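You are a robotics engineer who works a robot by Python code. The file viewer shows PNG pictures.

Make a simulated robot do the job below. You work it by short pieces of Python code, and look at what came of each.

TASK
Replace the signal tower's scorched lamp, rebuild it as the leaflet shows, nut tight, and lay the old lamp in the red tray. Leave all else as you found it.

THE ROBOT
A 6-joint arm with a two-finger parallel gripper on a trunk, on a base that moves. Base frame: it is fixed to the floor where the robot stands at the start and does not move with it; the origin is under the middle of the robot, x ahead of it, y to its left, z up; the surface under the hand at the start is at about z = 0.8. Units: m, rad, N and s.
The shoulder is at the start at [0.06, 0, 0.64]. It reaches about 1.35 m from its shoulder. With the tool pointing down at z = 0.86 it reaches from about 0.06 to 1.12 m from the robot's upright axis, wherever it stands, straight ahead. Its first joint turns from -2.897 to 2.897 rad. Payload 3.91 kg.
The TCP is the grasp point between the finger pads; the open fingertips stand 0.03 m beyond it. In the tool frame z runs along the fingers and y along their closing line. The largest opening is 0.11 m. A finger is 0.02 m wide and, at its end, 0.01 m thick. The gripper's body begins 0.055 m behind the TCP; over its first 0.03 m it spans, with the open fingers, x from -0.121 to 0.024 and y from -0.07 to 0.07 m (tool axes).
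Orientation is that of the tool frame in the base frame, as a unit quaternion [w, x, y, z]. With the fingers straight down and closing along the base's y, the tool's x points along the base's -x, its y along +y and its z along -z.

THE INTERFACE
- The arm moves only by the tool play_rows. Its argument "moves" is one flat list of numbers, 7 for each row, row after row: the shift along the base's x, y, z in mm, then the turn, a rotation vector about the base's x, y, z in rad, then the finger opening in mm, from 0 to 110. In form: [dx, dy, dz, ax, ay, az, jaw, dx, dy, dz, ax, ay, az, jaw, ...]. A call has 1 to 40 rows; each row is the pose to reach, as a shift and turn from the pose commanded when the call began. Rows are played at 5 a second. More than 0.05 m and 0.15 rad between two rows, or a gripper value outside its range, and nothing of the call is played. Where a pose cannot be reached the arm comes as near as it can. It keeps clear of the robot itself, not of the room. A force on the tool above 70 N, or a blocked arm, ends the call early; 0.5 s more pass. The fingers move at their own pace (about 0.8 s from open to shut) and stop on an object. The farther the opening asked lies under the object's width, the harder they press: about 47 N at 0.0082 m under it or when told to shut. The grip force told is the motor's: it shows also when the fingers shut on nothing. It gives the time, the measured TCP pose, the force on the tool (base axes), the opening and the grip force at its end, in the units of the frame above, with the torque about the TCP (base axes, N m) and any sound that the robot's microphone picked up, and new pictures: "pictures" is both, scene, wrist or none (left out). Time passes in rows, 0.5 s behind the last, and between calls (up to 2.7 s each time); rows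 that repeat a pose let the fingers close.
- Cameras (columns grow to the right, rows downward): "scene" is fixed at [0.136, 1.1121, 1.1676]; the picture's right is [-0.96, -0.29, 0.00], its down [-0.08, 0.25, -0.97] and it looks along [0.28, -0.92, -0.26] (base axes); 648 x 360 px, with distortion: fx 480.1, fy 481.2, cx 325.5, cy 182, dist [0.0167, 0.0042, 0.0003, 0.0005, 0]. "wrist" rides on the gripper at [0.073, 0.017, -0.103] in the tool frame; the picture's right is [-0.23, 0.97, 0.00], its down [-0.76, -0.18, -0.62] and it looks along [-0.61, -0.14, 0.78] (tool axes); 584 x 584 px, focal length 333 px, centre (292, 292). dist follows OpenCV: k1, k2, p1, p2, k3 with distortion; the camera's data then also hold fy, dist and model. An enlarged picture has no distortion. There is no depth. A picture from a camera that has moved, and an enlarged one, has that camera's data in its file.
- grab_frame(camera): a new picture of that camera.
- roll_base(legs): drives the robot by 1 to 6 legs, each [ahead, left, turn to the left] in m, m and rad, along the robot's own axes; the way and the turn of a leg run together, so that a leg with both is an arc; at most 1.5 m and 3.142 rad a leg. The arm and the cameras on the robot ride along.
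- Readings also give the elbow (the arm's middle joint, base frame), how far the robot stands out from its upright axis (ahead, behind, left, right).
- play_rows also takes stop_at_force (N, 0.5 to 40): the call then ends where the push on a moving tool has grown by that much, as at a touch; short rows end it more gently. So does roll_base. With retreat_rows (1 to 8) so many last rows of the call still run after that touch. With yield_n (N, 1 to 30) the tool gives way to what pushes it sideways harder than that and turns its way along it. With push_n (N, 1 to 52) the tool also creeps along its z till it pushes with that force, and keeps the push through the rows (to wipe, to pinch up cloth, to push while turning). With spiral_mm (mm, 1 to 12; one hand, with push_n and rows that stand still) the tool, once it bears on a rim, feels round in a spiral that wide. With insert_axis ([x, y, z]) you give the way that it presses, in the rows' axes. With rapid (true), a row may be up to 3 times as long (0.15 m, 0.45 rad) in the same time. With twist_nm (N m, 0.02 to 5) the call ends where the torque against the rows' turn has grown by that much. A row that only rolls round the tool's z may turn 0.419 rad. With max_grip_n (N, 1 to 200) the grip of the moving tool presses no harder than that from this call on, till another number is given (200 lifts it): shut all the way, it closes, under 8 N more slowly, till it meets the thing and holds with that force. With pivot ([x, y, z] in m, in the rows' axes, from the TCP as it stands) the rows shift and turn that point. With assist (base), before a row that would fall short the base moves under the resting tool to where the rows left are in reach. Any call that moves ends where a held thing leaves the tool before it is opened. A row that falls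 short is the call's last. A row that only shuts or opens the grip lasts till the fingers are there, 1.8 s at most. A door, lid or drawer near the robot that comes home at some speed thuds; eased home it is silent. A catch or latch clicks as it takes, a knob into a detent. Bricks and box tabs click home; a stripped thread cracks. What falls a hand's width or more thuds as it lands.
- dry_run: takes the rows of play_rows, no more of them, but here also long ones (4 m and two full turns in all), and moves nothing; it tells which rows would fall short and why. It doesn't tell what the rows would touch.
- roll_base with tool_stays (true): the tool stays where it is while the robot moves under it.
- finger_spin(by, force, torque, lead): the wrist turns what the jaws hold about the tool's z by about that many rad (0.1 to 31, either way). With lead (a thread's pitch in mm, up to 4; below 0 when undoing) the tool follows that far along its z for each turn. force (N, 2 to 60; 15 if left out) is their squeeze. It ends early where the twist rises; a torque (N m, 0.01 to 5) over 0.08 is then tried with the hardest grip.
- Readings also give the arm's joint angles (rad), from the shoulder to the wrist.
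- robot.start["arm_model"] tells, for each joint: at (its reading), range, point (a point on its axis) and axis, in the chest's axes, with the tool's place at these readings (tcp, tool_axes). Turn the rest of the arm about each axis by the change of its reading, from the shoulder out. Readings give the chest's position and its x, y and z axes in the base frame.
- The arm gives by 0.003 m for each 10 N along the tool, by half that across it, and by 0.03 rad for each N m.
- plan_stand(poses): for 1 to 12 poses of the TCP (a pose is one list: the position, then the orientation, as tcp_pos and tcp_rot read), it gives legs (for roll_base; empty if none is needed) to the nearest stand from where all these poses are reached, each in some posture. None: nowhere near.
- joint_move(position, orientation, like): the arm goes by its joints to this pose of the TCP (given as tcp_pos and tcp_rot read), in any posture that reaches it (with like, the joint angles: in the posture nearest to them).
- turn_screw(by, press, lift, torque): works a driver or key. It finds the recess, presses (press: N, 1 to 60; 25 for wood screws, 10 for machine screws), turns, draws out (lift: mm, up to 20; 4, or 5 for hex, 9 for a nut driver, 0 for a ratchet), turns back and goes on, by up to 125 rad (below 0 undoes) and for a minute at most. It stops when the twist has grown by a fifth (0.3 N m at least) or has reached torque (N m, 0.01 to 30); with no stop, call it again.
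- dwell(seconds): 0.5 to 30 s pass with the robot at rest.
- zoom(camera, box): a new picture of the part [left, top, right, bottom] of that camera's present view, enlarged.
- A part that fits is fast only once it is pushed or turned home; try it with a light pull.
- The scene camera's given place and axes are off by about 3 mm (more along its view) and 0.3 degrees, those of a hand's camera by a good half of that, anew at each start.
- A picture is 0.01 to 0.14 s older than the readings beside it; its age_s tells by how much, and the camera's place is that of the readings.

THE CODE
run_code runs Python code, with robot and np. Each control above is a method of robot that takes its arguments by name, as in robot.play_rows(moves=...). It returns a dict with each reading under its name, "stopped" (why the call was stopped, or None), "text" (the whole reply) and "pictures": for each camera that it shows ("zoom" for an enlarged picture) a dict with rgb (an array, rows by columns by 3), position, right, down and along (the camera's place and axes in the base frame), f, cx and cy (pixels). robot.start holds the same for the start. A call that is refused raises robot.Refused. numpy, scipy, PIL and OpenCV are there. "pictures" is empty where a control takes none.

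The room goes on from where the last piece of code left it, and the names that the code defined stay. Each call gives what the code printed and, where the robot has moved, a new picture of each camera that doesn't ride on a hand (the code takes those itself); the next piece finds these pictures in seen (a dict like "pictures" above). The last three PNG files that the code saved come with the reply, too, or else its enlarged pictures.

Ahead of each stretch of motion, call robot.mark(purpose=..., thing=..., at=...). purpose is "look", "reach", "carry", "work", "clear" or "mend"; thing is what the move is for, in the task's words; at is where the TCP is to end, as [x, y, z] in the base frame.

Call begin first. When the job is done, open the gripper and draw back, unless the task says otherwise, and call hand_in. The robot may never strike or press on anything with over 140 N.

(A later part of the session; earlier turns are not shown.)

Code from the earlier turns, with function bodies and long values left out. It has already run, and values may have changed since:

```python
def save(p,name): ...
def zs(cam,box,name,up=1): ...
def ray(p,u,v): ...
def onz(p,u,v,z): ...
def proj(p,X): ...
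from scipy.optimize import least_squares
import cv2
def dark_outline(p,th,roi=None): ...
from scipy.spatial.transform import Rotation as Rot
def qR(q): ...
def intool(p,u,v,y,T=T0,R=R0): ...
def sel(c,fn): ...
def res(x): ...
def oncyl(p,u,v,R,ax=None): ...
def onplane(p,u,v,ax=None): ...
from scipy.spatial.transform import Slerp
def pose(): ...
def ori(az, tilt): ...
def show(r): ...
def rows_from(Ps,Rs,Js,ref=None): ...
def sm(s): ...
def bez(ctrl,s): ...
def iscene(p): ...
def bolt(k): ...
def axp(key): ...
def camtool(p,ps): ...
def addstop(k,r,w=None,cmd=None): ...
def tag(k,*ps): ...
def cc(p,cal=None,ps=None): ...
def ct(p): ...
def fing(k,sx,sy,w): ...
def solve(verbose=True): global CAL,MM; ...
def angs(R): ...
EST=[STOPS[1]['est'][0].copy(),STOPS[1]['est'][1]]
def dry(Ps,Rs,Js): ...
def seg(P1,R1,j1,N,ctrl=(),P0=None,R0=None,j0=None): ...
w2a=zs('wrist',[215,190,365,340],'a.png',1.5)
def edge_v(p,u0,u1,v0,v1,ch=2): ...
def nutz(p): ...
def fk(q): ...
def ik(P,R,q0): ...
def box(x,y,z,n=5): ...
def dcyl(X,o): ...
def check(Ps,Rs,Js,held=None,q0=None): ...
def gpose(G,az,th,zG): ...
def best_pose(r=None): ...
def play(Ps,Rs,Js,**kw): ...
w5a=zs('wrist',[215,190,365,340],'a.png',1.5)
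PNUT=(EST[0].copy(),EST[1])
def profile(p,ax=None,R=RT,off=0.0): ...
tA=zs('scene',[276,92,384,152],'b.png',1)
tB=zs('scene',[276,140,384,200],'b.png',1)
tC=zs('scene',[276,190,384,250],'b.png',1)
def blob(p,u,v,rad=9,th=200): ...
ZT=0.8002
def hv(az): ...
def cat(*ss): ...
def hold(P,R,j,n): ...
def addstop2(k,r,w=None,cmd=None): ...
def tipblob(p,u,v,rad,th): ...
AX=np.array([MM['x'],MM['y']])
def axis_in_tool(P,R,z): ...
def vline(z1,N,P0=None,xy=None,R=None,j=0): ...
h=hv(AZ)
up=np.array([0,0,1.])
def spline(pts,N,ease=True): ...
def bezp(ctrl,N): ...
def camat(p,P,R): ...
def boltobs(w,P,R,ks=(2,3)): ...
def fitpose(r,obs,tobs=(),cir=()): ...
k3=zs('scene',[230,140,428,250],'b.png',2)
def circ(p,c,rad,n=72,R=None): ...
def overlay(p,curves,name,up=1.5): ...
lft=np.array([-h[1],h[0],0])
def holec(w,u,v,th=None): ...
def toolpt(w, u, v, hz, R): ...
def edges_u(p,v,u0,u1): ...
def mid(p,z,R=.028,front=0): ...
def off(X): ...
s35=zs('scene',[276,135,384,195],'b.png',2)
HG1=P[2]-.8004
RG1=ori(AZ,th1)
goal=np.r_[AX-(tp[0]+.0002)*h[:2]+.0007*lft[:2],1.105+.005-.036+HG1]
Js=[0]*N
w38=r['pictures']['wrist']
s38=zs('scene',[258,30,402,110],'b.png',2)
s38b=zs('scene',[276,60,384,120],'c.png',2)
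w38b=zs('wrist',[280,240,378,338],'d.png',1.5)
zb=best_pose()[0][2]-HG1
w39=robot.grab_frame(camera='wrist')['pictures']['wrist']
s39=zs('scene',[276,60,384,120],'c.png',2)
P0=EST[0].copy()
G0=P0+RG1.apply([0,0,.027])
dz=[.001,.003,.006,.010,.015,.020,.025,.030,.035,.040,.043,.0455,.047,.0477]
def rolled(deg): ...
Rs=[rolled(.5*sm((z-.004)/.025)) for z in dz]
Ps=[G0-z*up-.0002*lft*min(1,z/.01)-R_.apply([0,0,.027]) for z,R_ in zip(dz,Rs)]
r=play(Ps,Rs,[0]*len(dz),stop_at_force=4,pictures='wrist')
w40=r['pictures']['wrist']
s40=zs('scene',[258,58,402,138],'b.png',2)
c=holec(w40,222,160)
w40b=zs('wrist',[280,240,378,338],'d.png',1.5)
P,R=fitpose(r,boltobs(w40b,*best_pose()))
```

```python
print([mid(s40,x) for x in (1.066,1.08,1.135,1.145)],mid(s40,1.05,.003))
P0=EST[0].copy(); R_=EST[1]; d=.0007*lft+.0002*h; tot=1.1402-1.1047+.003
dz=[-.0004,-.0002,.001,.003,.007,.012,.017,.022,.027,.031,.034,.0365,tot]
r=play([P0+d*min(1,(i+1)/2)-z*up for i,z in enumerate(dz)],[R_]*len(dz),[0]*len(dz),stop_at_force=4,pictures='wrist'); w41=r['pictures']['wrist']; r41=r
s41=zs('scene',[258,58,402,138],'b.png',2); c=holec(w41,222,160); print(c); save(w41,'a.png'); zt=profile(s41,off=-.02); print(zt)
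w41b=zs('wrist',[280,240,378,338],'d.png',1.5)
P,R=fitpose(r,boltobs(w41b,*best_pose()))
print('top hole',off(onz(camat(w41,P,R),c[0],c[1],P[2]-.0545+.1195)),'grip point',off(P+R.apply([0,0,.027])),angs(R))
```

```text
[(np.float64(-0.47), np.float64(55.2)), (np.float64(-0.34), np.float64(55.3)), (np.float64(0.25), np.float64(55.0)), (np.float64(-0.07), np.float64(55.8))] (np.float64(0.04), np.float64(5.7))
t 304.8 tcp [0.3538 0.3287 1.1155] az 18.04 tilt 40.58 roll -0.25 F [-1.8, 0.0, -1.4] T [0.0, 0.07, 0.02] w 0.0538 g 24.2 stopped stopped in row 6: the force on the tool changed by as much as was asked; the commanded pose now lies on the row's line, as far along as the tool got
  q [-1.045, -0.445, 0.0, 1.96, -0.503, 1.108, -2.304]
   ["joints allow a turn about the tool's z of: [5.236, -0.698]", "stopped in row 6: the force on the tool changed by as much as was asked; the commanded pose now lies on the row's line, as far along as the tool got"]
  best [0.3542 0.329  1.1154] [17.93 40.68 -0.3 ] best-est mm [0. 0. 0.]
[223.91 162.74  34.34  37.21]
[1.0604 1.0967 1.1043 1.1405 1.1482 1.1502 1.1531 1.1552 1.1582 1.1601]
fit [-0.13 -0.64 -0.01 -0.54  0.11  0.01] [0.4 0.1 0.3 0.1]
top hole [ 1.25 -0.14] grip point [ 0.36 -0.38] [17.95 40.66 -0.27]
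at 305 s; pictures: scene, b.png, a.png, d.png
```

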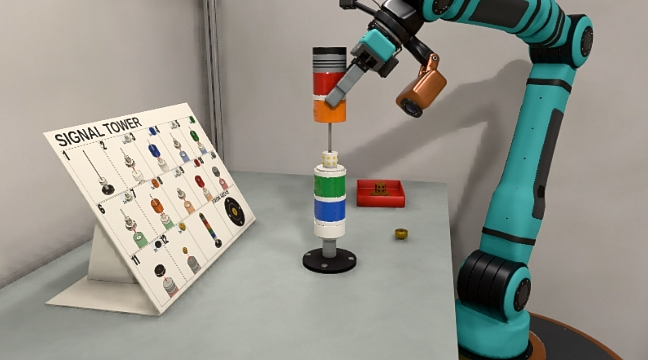

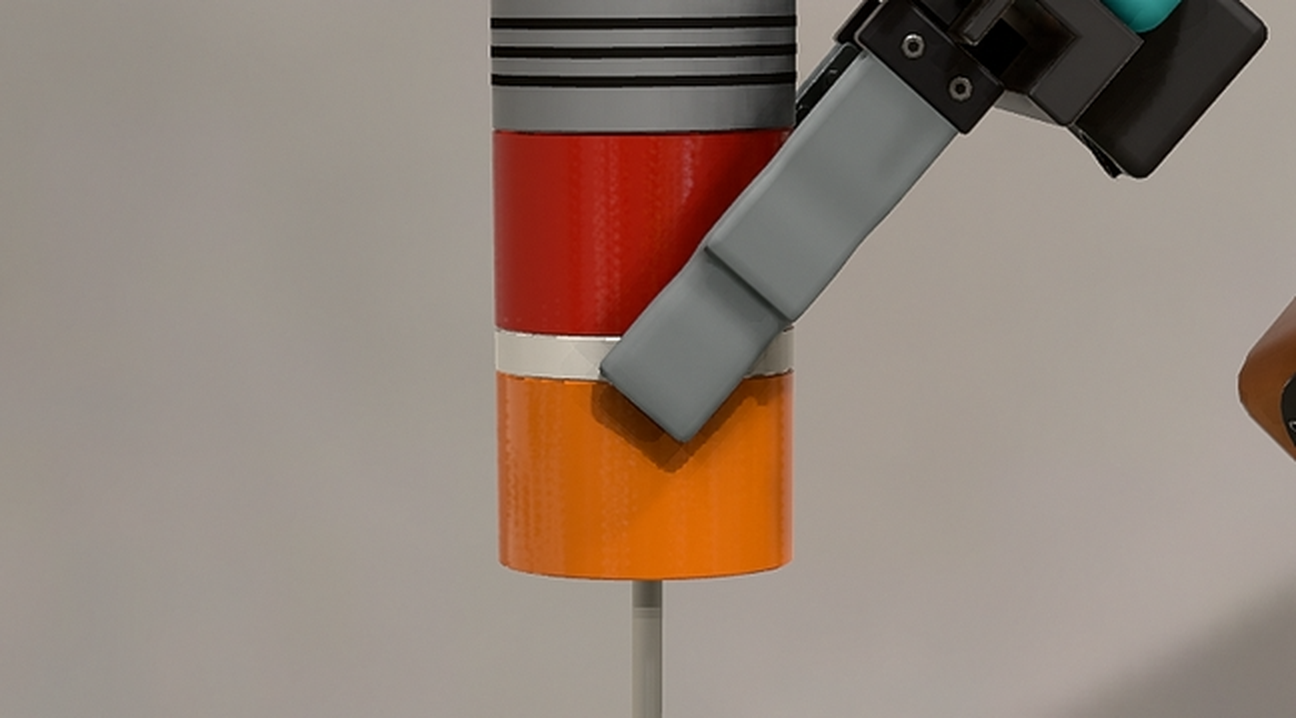

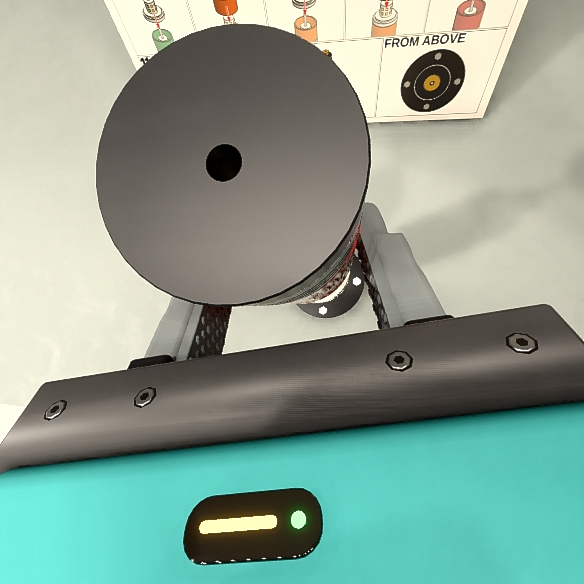

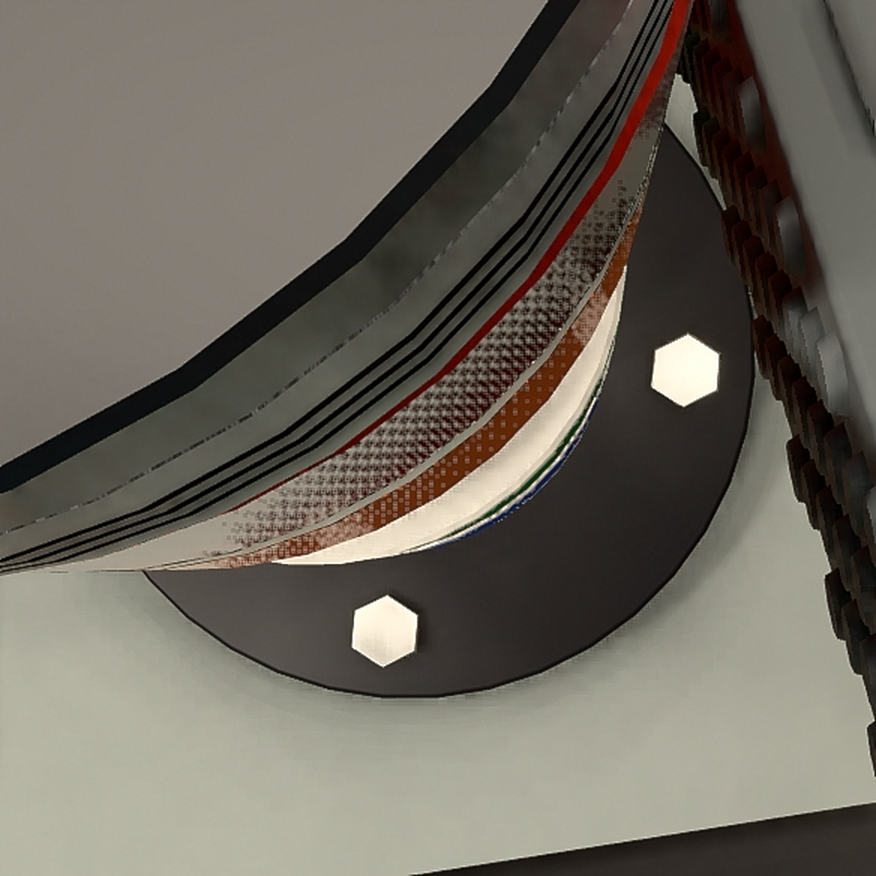

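```python
print([mid(s41,x) for x in (1.066,1.08,1.145)])
P0=EST[0].copy(); R_=EST[1]; d=.0003*lft-.0006*h; tot=1.1405-1.1047+.003
dz=[-.0002,0,.0005,.0012,.002,.003,.004,.006,.009,.013,.018,.023,.028,.032,.035,.037,tot]
r=play([P0+d*min(1,(i+1)/2)-z*up for i,z in enumerate(dz)],[R_]*len(dz),[0]*len(dz),stop_at_force=9,pictures='wrist'); w42=r['pictures']['wrist']; r42=r
s42=zs('scene',[258,58,402,138],'b.png',2); c=holec(w42,222,160); print(c); save(w42,'a.png'); zt=profile(s42,off=-.02); print(zt)
w42b=zs('wrist',[280,240,378,338],'d.png',1.5)
P,R=fitpose(r,boltobs(w42b,*best_pose()))
print('top hole',off(onz(camat(w42,P,R),c[0],c[1],P[2]-.0545+.1195)),'grip point',off(P+R.apply([0,0,.027])),angs(R))
```

```text
[(np.float64(0.42), np.float64(55.2)), (np.float64(0.61), np.float64(55.2)), (np.float64(0.81), np.float64(56.2))]
t 308.5 tcp [0.352  0.3287 1.0777] az 17.78 tilt 40.80 roll -0.29 F [2.6, -0.6, -1.7] T [0.01, -0.02, -0.05] w 0.0538 g 23.8 stopped None
  q [-1.052, -0.452, 0.0, 2.035, -0.529, 1.054, -2.257]
   ["joints allow a turn about the tool's z of: [5.236, -0.698]"]
  best [0.3527 0.3294 1.0772] [17.84 40.83 -0.19] best-est mm [-0.8  0.3  0.6]
[224.74 162.41  34.27  36.91]
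[1.059  1.0666 1.1028 1.1104 1.1124 1.1154 1.1174 1.1204 1.1224 1.1305
 1.1423]
fit [-0.17 -0.42  0.   -0.31  0.13  0.02] [ 0.2  0.3  0.1 -0. ]
top hole [-0.16  0.84] grip point [-0.86  0.63] [17.86 40.82 -0.18]
at 309 s; pictures: scene, b.png, a.png, d.png
```

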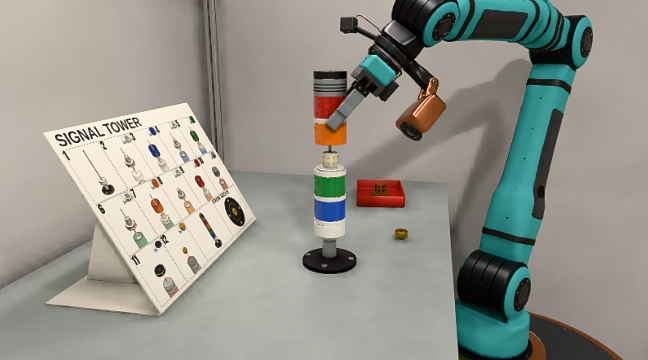

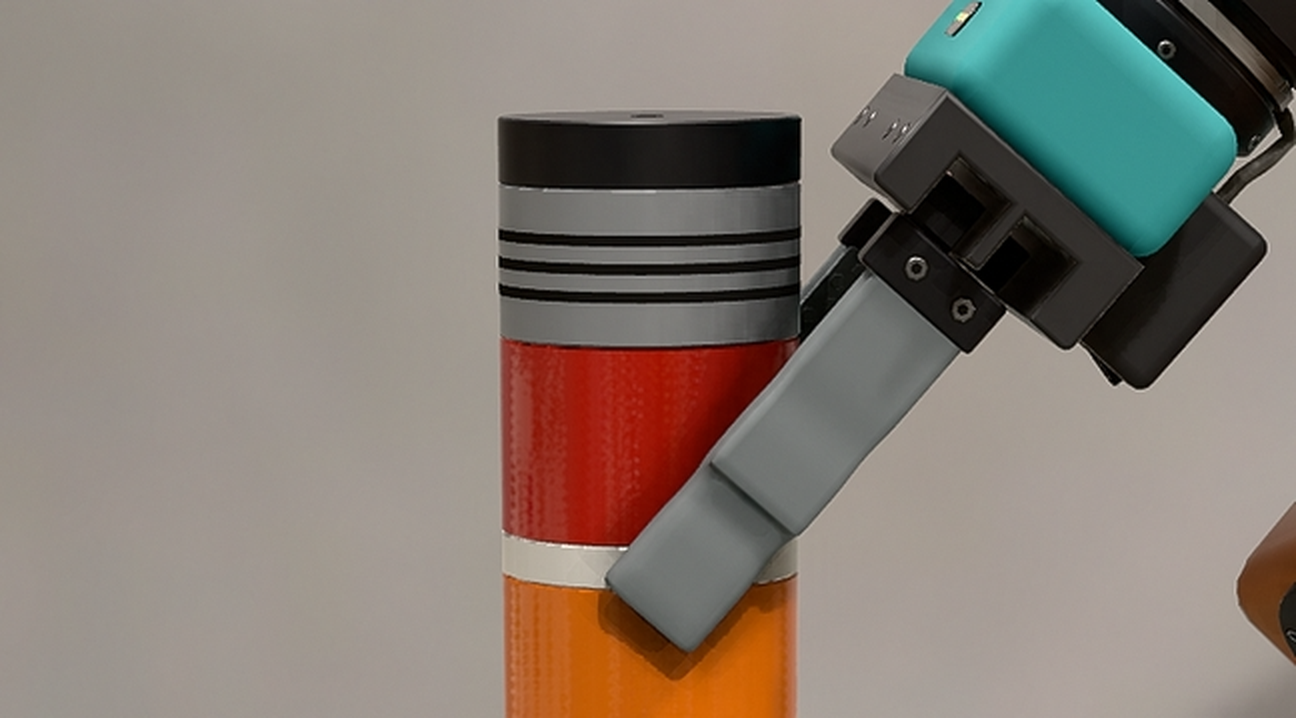

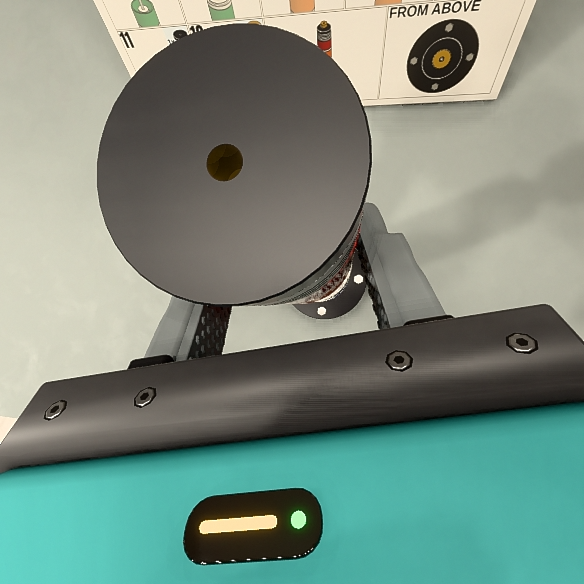

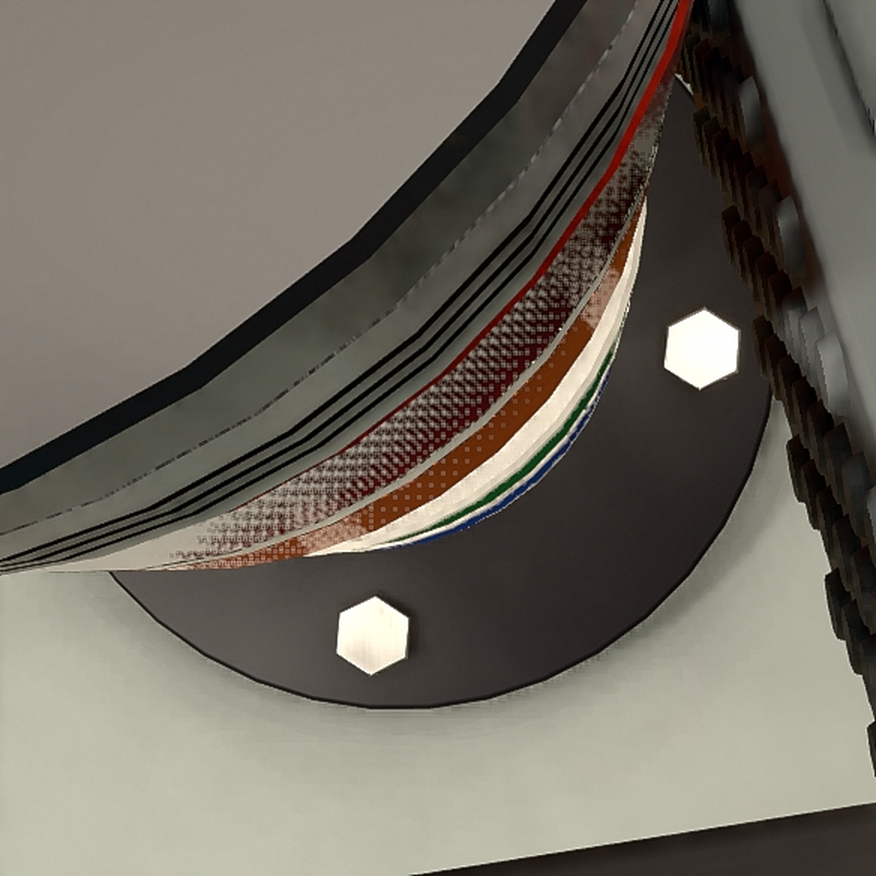

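```python
P0=EST[0].copy(); R_=EST[1]; d=-.0005*lft+.0007*h
dz=[.001,.003,.006,.009,.011]
r=play([P0+d*min(1,(i+1)/2)-z*up for i,z in enumerate(dz)],[R_]*len(dz),[0]*len(dz),stop_at_force=9,pictures='wrist'); c=holec(r['pictures']['wrist'],222,160); print(c)
if r['stopped'] is None and c[3]<37.9:
    P0=EST[0].copy(); dz=[.002,.006,.010,.014,.017,.019,.020]
    r=play([P0-z*up for z in dz],[R_]*len(dz),[0]*len(dz),stop_at_force=9,pictures='wrist')
w43=r['pictures']['wrist']; r43=r; save(w43,'a.png')
s43=zs('scene',[258,80,402,160],'b.png',2); zt=profile(s43,off=-.02); print(zt)
w43b=zs('wrist',[280,240,378,338],'d.png',1.5)
P,R=fitpose(r,boltobs(w43b,*best_pose(),ks=(2,)))
print('grip point',off(P+R.apply([0,0,.027])),angs(R),[mid(s43,x) for x in (1.0,1.01,1.07,1.10)],'lamp3',mid(s35,.972))
```

```text
t 310.0 tcp [0.352  0.3285 1.0655] az 17.90 tilt 40.59 roll -0.29 F [0.3, -0.1, -2.1] T [0.03, 0.03, -0.01] w 0.0538 g 22.8 stopped None
  q [-1.049, -0.452, 0.0, 2.056, -0.529, 1.031, -2.25]
   ["joints allow a turn about the tool's z of: [5.236, -0.698]"]
  best [0.3532 0.3301 1.0654] [17.88 40.72 -0.34] best-est mm [-1.1  1.3 -0.2]
[225.64 163.69  34.32  36.83]
t 311.7 tcp [0.3528 0.3293 1.0455] az 17.76 tilt 40.59 roll -0.33 F [-0.3, -0.2, -1.8] T [0.02, -0.01, -0.02] w 0.0538 g 23.2 stopped None
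  q [-1.049, -0.454, 0.0, 2.093, -0.541, 1.002, -2.227]
   ["joints allow a turn about the tool's z of: [5.236, -0.698]"]
  best [0.3533 0.3299 1.0456] [17.76 40.72 -0.36] best-est mm [-1.   1.   0.1]
[1.0273 1.035  1.0715 1.0789 1.0808 1.0839 1.0859 1.0888 1.0909 1.099
 1.1108 1.1136]
fit [ 0.25 -0.66 -0.05 -0.43 -0.16  0.04] [ 0.6 -0.1]
grip point [0.18 0.59] [17.78 40.72 -0.33] [(np.float64(0.16), np.float64(55.4)), (np.float64(0.3), np.float64(55.5)), (np.float64(0.71), np.float64(55.6)), (np.float64(0.59), np.float64(55.8))] lamp3 (np.float64(-0.49), np.float64(55.9))
at 312 s; pictures: scene, a.png, b.png, d.png
```

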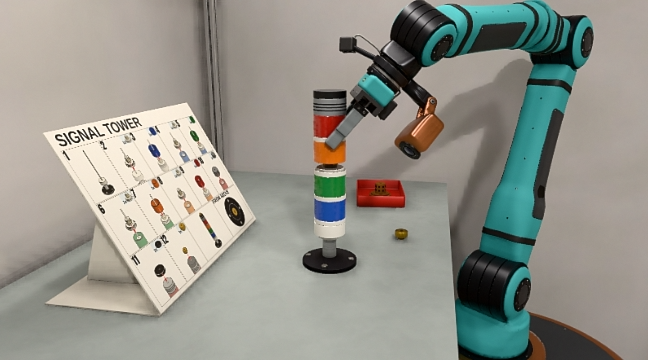

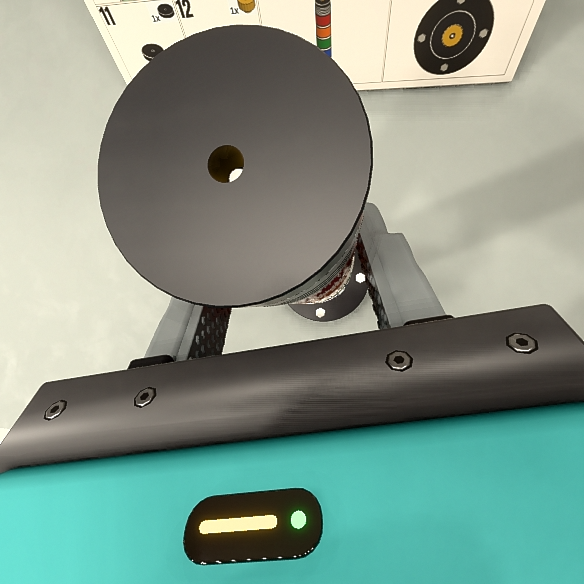

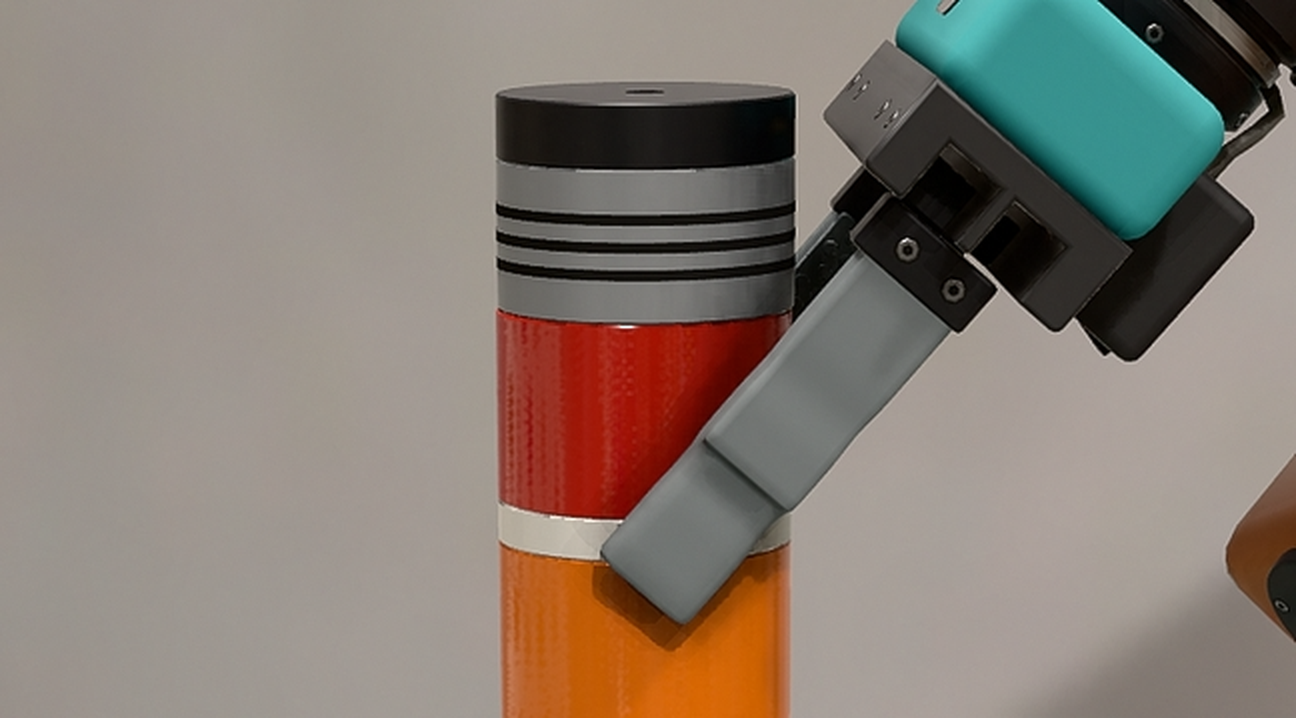

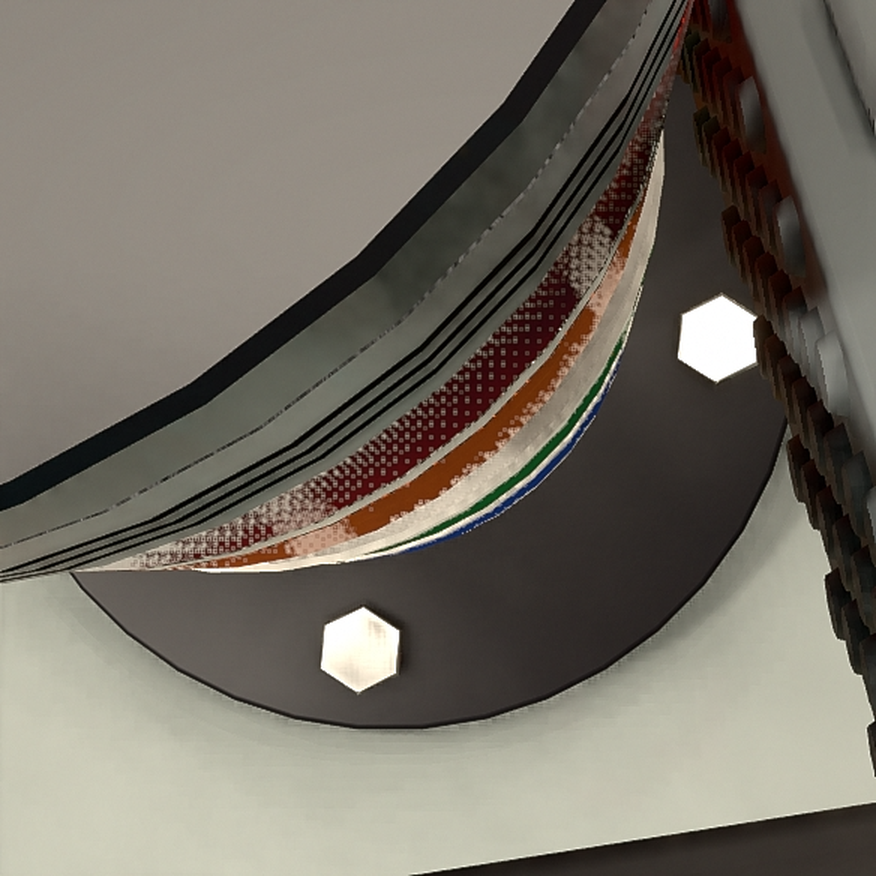

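```python
P0=EST[0].copy(); R_=EST[1]; d=-.0007*lft-.0004*h
dz=[.001,.003,.006,.008,.010,.0115,.013,.0145,.016,.0175,.019,.020]
r=play([P0+d*min(1,(i+1)/3)-z*up for i,z in enumerate(dz)],[R_]*len(dz),[0]*len(dz),stop_at_force=6,pictures='wrist'); w44=r['pictures']['wrist']; r44=r; save(w44,'a.png')
s44=zs('scene',[258,85,402,165],'b.png',2); print(profile(s44,off=-.02))
s44b=zs('scene',[276,140,384,200],'c.png',2); print(profile(s44b,off=-.02),profile(tB,off=-.02)); print([mid(s44b,x) for x in (.985,.972)])
```

```text
t 314.5 tcp [0.3532 0.328  1.0302] az 18.09 tilt 40.94 roll -0.19 F [-0.4, 1.2, -0.4] T [0.02, -0.05, 0.03] w 0.0538 g 23.7 stopped stopped in row 11: the force on the tool changed by as much as was asked; the commanded pose now lies on the row's line, as far along as the tool got
  q [-1.049, -0.457, 0.0, 2.124, -0.555, 0.977, -2.211]
   ["joints allow a turn about the tool's z of: [5.236, -0.698]", "stopped in row 11: the force on the tool changed by as much as was asked; the commanded pose now lies on the row's line, as far along as the tool got"]
  best [0.3532 0.3284 1.0302] [18.06 40.97 -0.17] best-est mm [0. 0. 0.]
[1.0123 1.0201 1.0562 1.0637 1.0656 1.0688 1.0707 1.0737 1.0757 1.0838
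 1.0957 1.099 ]
[0.932  0.9684 0.976  1.0123 1.02  ] [0.932  0.9678 0.9755 1.0114 1.0192]
[(np.float64(-0.39), np.float64(55.2)), (np.float64(-0.33), np.float64(55.8))]
at 314 s; pictures: scene, a.png, b.png, c.png
```

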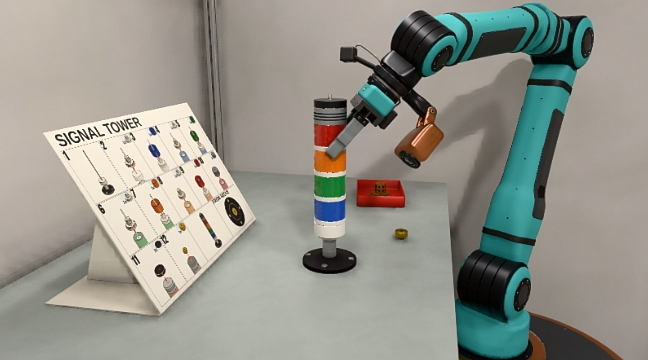

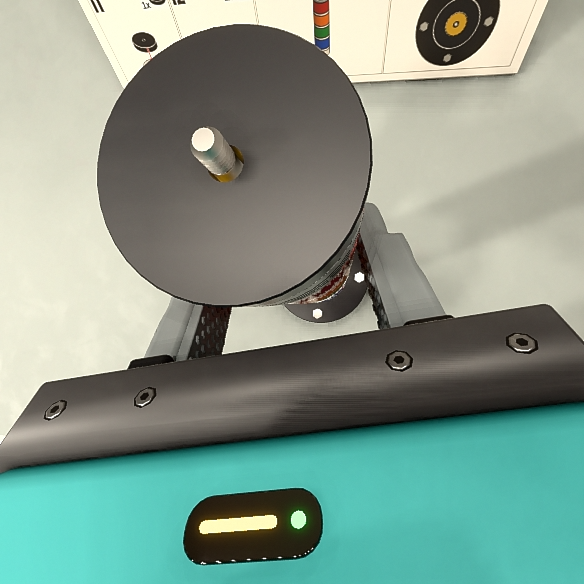

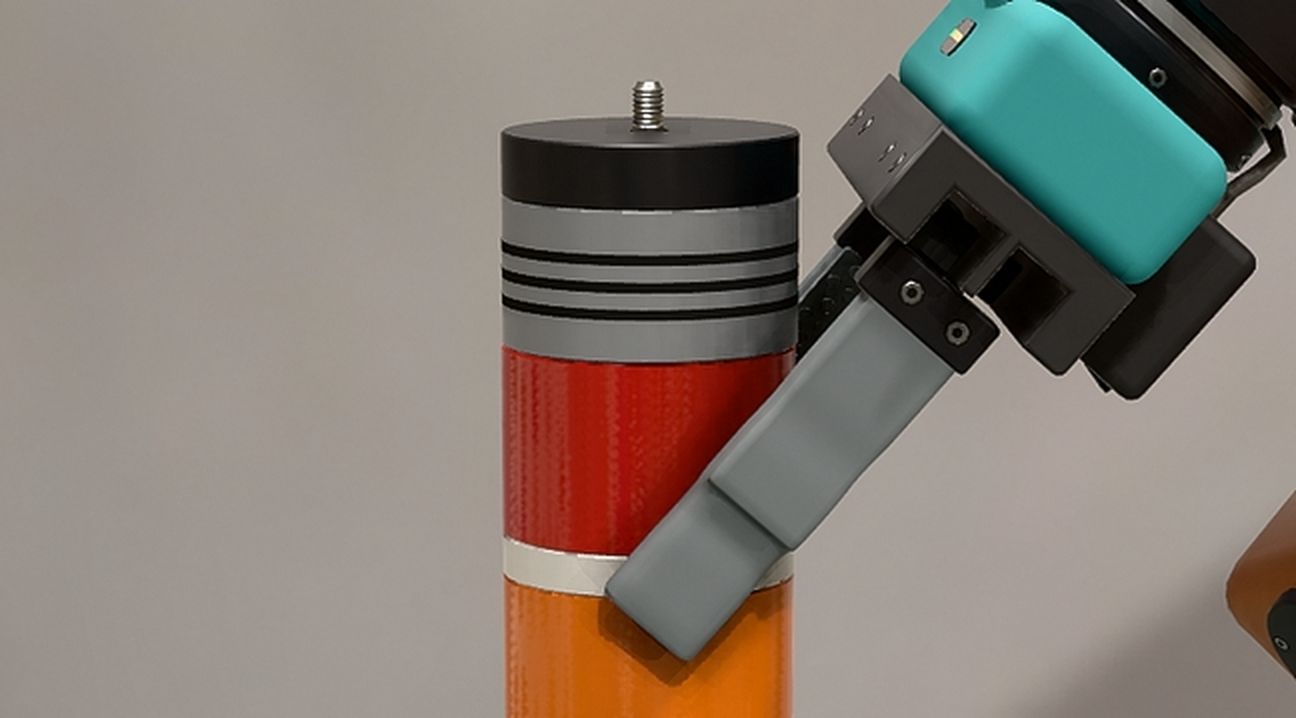

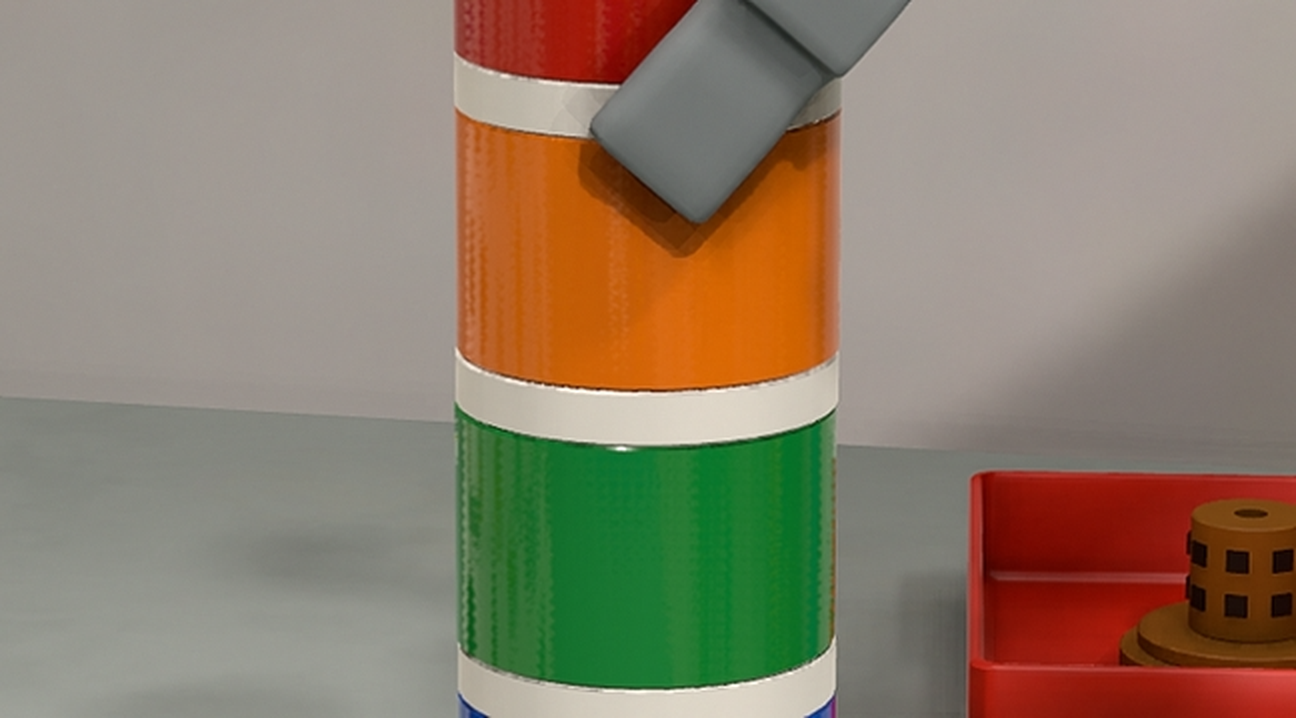

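```python
OBST={'tower':[AX,0.028,0.8,1.096],'rod':[AX,0.003,0.8,1.105],'nut':[PNUT[0][:2],.013,.8,.818],'foot':[AX,.05,.8,.812]}
qn=cc(k3); print('nut seen at',onz(qn,1121/2,592/2,ZT+.0178),PNUT[0])
a=EST[0].copy(); Pn=np.r_[PNUT[0][:2]+[-.0003,0],0.8338]; Rn=ori(18.7,0)
N=23; ss=sm(np.arange(1,N+1)/N); sl=Slerp([0,1],Rot.concatenate([EST[1],Rn]))
Ps=[bez([a,a-.06*h,a-.10*h,a-.13*h+[0,0,.01],Pn+[0,0,.14],Pn+[0,0,.07],Pn],s) for s in ss]
Rs=[sl(sm((s-.25)/.68)) for s in ss]; Js=[76+(40-76)*sm((s-.4)/.5) for s in ss]
check(Ps,Rs,Js)
robot.mark(purpose='clear',thing='upper stack',at=(a-.06*h).round(4).tolist())
r=play(*hold(a,EST[1],76,3))
robot.mark(purpose='reach',thing='nut',at=Pn.round(4).tolist())
r=play(Ps,Rs,Js,pictures='wrist'); r45=r
w45a=zs('wrist',[215,190,365,340],'a.png',1.5)
t1=zs('scene',[303,85,357,115],'b.png',2)
for box_,old in (([276,92,384,152],tA),([276,140,384,200],tB),([276,190,384,250],tC)):
    p=robot.zoom(camera='scene',box=box_)['pictures']['zoom']; print(profile(p,off=-.01),'\n was',profile(old,off=-.01))
```

```text
nut seen at [0.26097799 0.18177148 0.818     ] [0.26135008 0.180403   0.83292769]
near: [(('fing', 'table'), 4, 22), (('fing', 'nut'), 7, 20), (('rail', 'tower'), 9, 0), (('fing', 'tower'), 10, 0), (('rail', 'rod'), 34, 0), (('fing', 'rod'), 35, 0), (('side', 'tower'), 47, 0)]
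q range [-1.23 -0.61  2.12 -0.61  0.98 -2.73] [-0.73 -0.46  2.44 -0.    1.35 -2.07] max step 0.1 row mm 24.0
t 315.4 tcp [0.3532 0.3276 1.0304] az 18.00 tilt 40.93 roll -0.12 F [1.0, -0.7, -0.5] T [-0.01, 0.0, 0.02] w 0.0764 g 0.0 stopped None
  q [-1.049, -0.457, 0.0, 2.124, -0.553, 0.977, -2.211]
   ['mean force: [-0.18, 0.36, 0.13]', "joints allow a turn about the tool's z of: [5.236, -0.698]"]
  best [0.353  0.3284 1.0301] [17.97 40.92 -0.21] best-est mm [-0.2 -0.  -0.1]
t 321.0 tcp [0.261  0.1784 0.8342] az 18.87 tilt 0.15 roll -0.21 F [-0.1, 0.3, 0.0] T [0.0, 0.01, 0.01] w 0.0396 g 0.0 stopped None
  q [-0.728, -0.539, 0.0, 2.435, 0.002, 1.244, -2.744]
   ["joints allow a turn about the tool's z of: [5.76, -0.175]"]
  best [0.2619 0.1799 0.8351] [18.89  0.08 -0.18] best-est mm [ 0.8 -0.5  1.3]
[1.0196 1.0557 1.0631 1.0651 1.0681 1.07   1.0733 1.0752 1.0831 1.0945
 1.0998] 
 was [1.0193 1.0557 1.0631 1.065  1.0681 1.07   1.073  1.0751 1.0831 1.0944
 1.0998]
[0.9319 0.9678 0.9756 1.0117 1.0193] 
 was [0.9317 0.9678 0.9754 1.0116 1.0193]
[0.858  0.8801 0.8884 0.9243 0.9318] 
 was [0.858  0.8801 0.8884 0.924  0.9316]
at 321 s; pictures: scene, a.png, b.png
```

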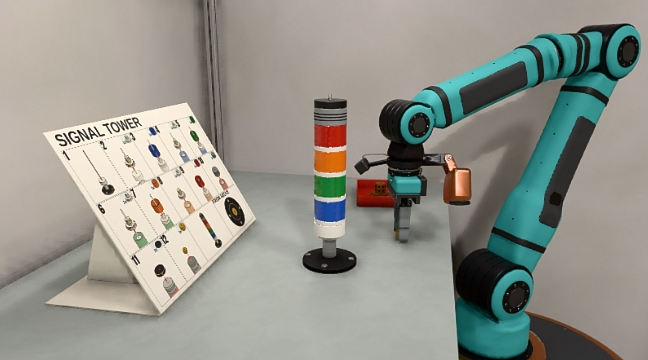

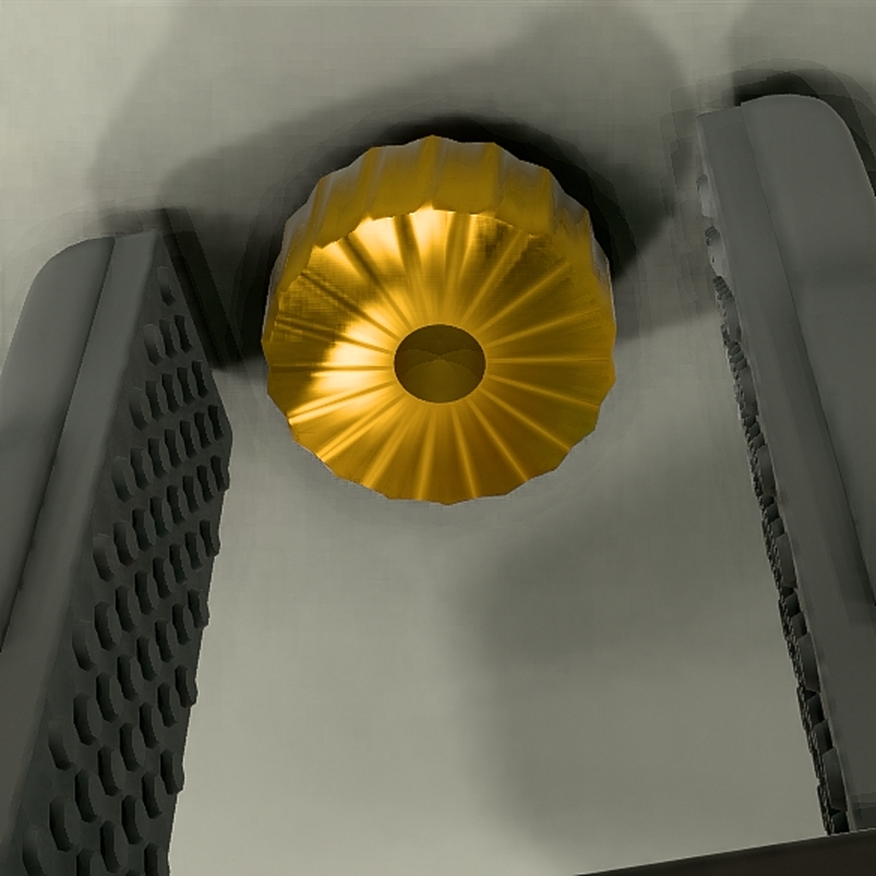

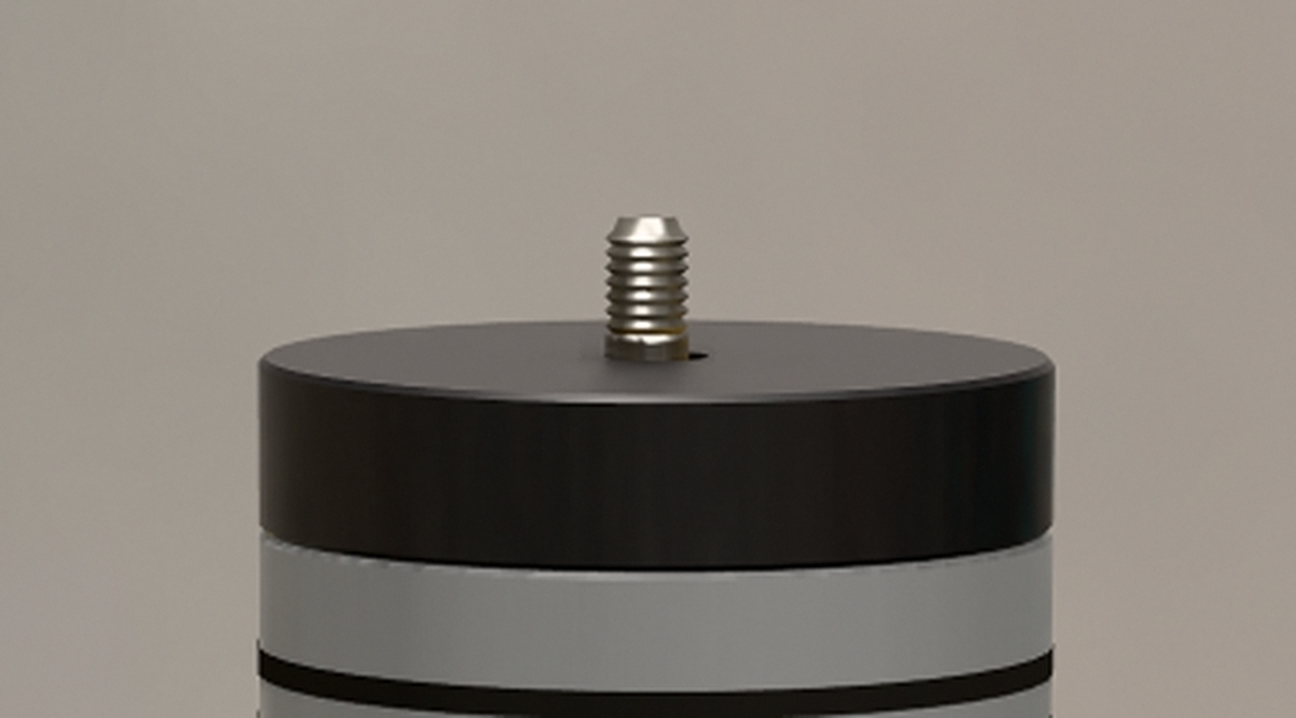

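```python
def hole_fit(p,u,v,rad=48,sc=1.5):
    # centre and size of the nut's hole, from its outline by rays
    g=cv2.GaussianBlur(p['rgb'].astype(np.float32).mean(2),(0,0),1.0); pts=[]
    for t in np.linspace(0,2*np.pi,40,endpoint=False):
        rr=np.arange(18,42,.25); x=(u/sc-.5+rr*np.cos(t)).astype(np.float32); y=(v/sc-.5+rr*np.sin(t)*.86).astype(np.float32)
        s=cv2.remap(g,x[None],y[None],cv2.INTER_LINEAR)[0]; i=np.argmax(s[4:]-s[:-4])+2; pts.append((x[i]+.5,y[i]+.5))
    return np.array(pts)
def nut_in_tool(p,pts,z):
    q=ct(p); X=np.array([onz(q,u,v,z)[:2] for u,v in pts]); f=least_squares(lambda c:np.linalg.norm(X-c[:2],axis=1)-c[2],[0,0,.003],loss='soft_l1',f_scale=.0001); return (f.x*1000).round(2)
for p,(u,v) in ((w2a,(464,385)),(w5a,(451,371)),(w45a,(440,363))):
    pts=hole_fit(p,u,v); print([nut_in_tool(p,pts,z) for z in (.0147,.016,.017)])
```

```text
[array([0.06, 0.96, 3.36]), array([-0.75,  0.78,  3.4 ]), array([-1.37,  0.64,  3.43])]
[array([1.43, 0.29, 3.31]), array([0.63, 0.11, 3.35]), array([ 0.02, -0.03,  3.38])]
[array([ 2.26, -0.33,  3.24]), array([ 1.47, -0.52,  3.28]), array([ 0.87, -0.66,  3.3 ])]
at 321 s; pictures: none, as the robot has not moved
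```

```python
Pn=EST[0]+EST[1].apply([.0004,-.0007,.0010])
r=play([Pn]*6,[Rn]*6,[34,30,0,0,0,0],max_grip_n=15); r46=r
w46a=zs('wrist',[215,190,365,340],'c.png',1.5)
P,R=best_pose(); print(angs(R))
```

```text
t 322.7 tcp [0.2616 0.1793 0.8352] az 18.76 tilt -0.11 roll -0.02 F [-1.2, 0.1, 1.0] T [-0.05, 0.01, 0.02] w 0.025 g 13.0 stopped None
  q [-0.731, -0.534, 0.0, 2.435, 0.0, 1.241, -2.738]
   ['mean force: [-0.27, 0.06, 0.76]', "joints allow a turn about the tool's z of: [5.76, -0.175]"]
  best [0.2627 0.1811 0.8344] [18.76 -0.05 -0.02] best-est mm [ 1.5 -0.1  1.6]
[18.76 -0.05 -0.02]
at 323 s; pictures: scene, c.png
```

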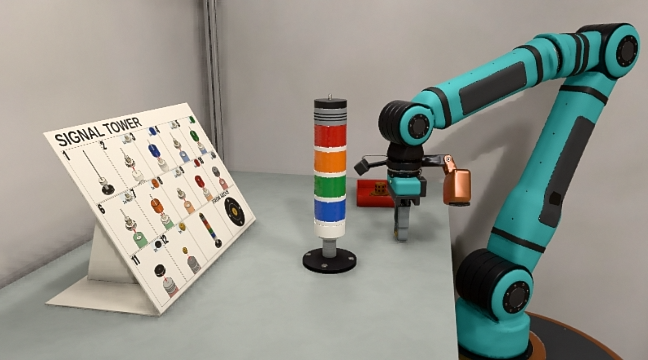

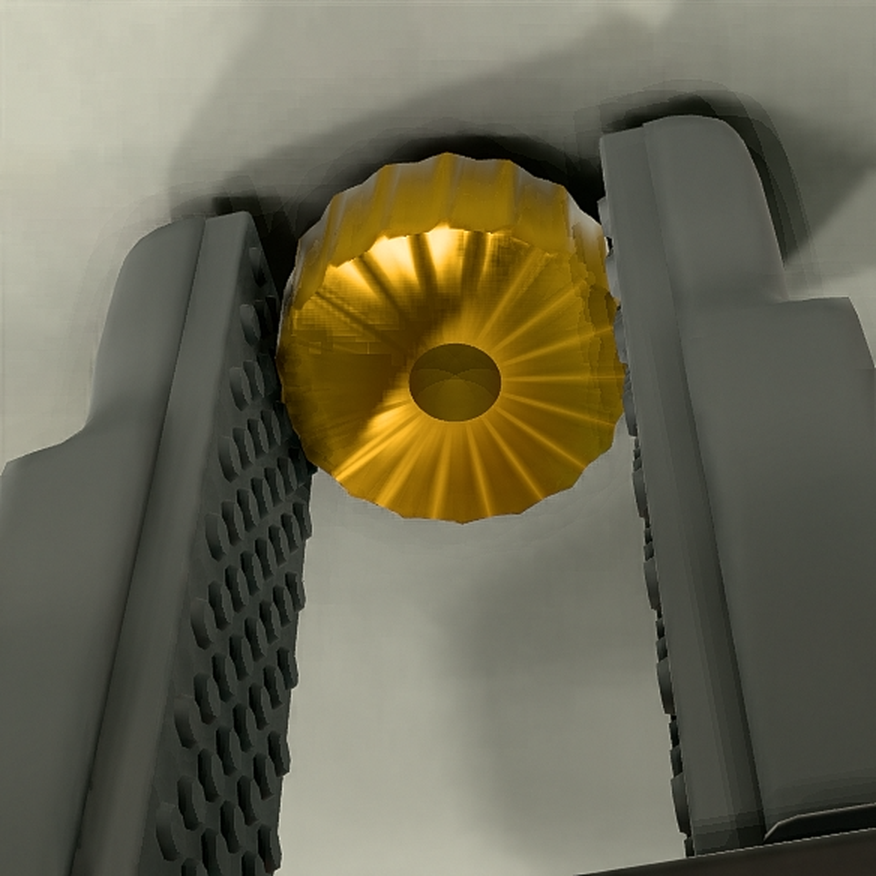

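```python
print(nut_in_tool(w46a,hole_fit(w46a,455,382),.0168))
EST[0],EST[1]=P,R; a=P.copy(); Rn=ori(18,0)
goal=np.r_[AX+.0006*h[:2]+.0003*lft[:2],1.1435]; N=24
OBST.pop('nut')
Ps,ss=bezp([a,a+.18*up,a+[0,0,.40],np.r_[goal[:2]+[-.04,-.055],1.22],np.r_[goal[:2],1.205],np.r_[goal[:2],1.18],goal],N)
Rs=[Slerp([0,1],Rot.concatenate([EST[1],Rn]))(s) for s in ss]; Js=[0]*N
check(Ps,Rs,Js,held=(.013,)); print(np.round(np.c_[np.linalg.norm(np.array(Ps)[-10:,:2]-goal[:2],axis=1),np.array(Ps)[-10:,2]-.0345-1.105],4))
robot.mark(purpose='carry',thing='nut',at=np.r_[goal[:2],1.135].round(4).tolist())
r=play(Ps,Rs,Js,pictures='wrist'); w47=r['pictures']['wrist']; r47=r
w47a=zs('wrist',[215,190,365,340],'a.png',1.5); w47b=zs('wrist',[237,42,345,150],'c.png',1.5)
s47=zs('scene',[303,78,357,108],'b.png',2)
```

```text
[-0.82  0.09  3.36]
near: [(('fing', 'table'), 7, 0), (('fing', 'rod'), 13, 23), (('fing', 'tower'), 17, 23)]
q range [-0.82 -0.56  1.57 -0.    1.24 -2.74] [-0.73 -0.2   2.43  0.    1.82 -2.63] max step 0.07 row mm 31.7
[[1.18e-01 2.78e-02]
 [9.50e-02 4.54e-02]
 [6.97e-02 5.55e-02]
 [4.48e-02 5.74e-02]
 [2.32e-02 5.19e-02]
 [8.10e-03 4.00e-02]
 [1.60e-03 2.58e-02]
 [1.00e-04 1.40e-02]
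 [0.00e+00 6.60e-03]
 [0.00e+00 4.00e-03]]
t 328.4 tcp [0.3701 0.3353 1.1421] az 17.95 tilt -0.36 roll 0.06 F [0.7, -0.1, -0.2] T [-0.02, -0.01, 0.02] w 0.025 g 13.4 stopped None
  q [-0.826, -0.213, 0.0, 1.648, 0.0, 1.71, -2.627]
   ["joints allow a turn about the tool's z of: [5.585, -0.349]"]
  best [0.3701 0.3355 1.1429] [17.88 -0.23  0.06] best-est mm [-0.6  0.8 -0.6]
at 328 s; pictures: scene, a.png, c.png, b.png
```

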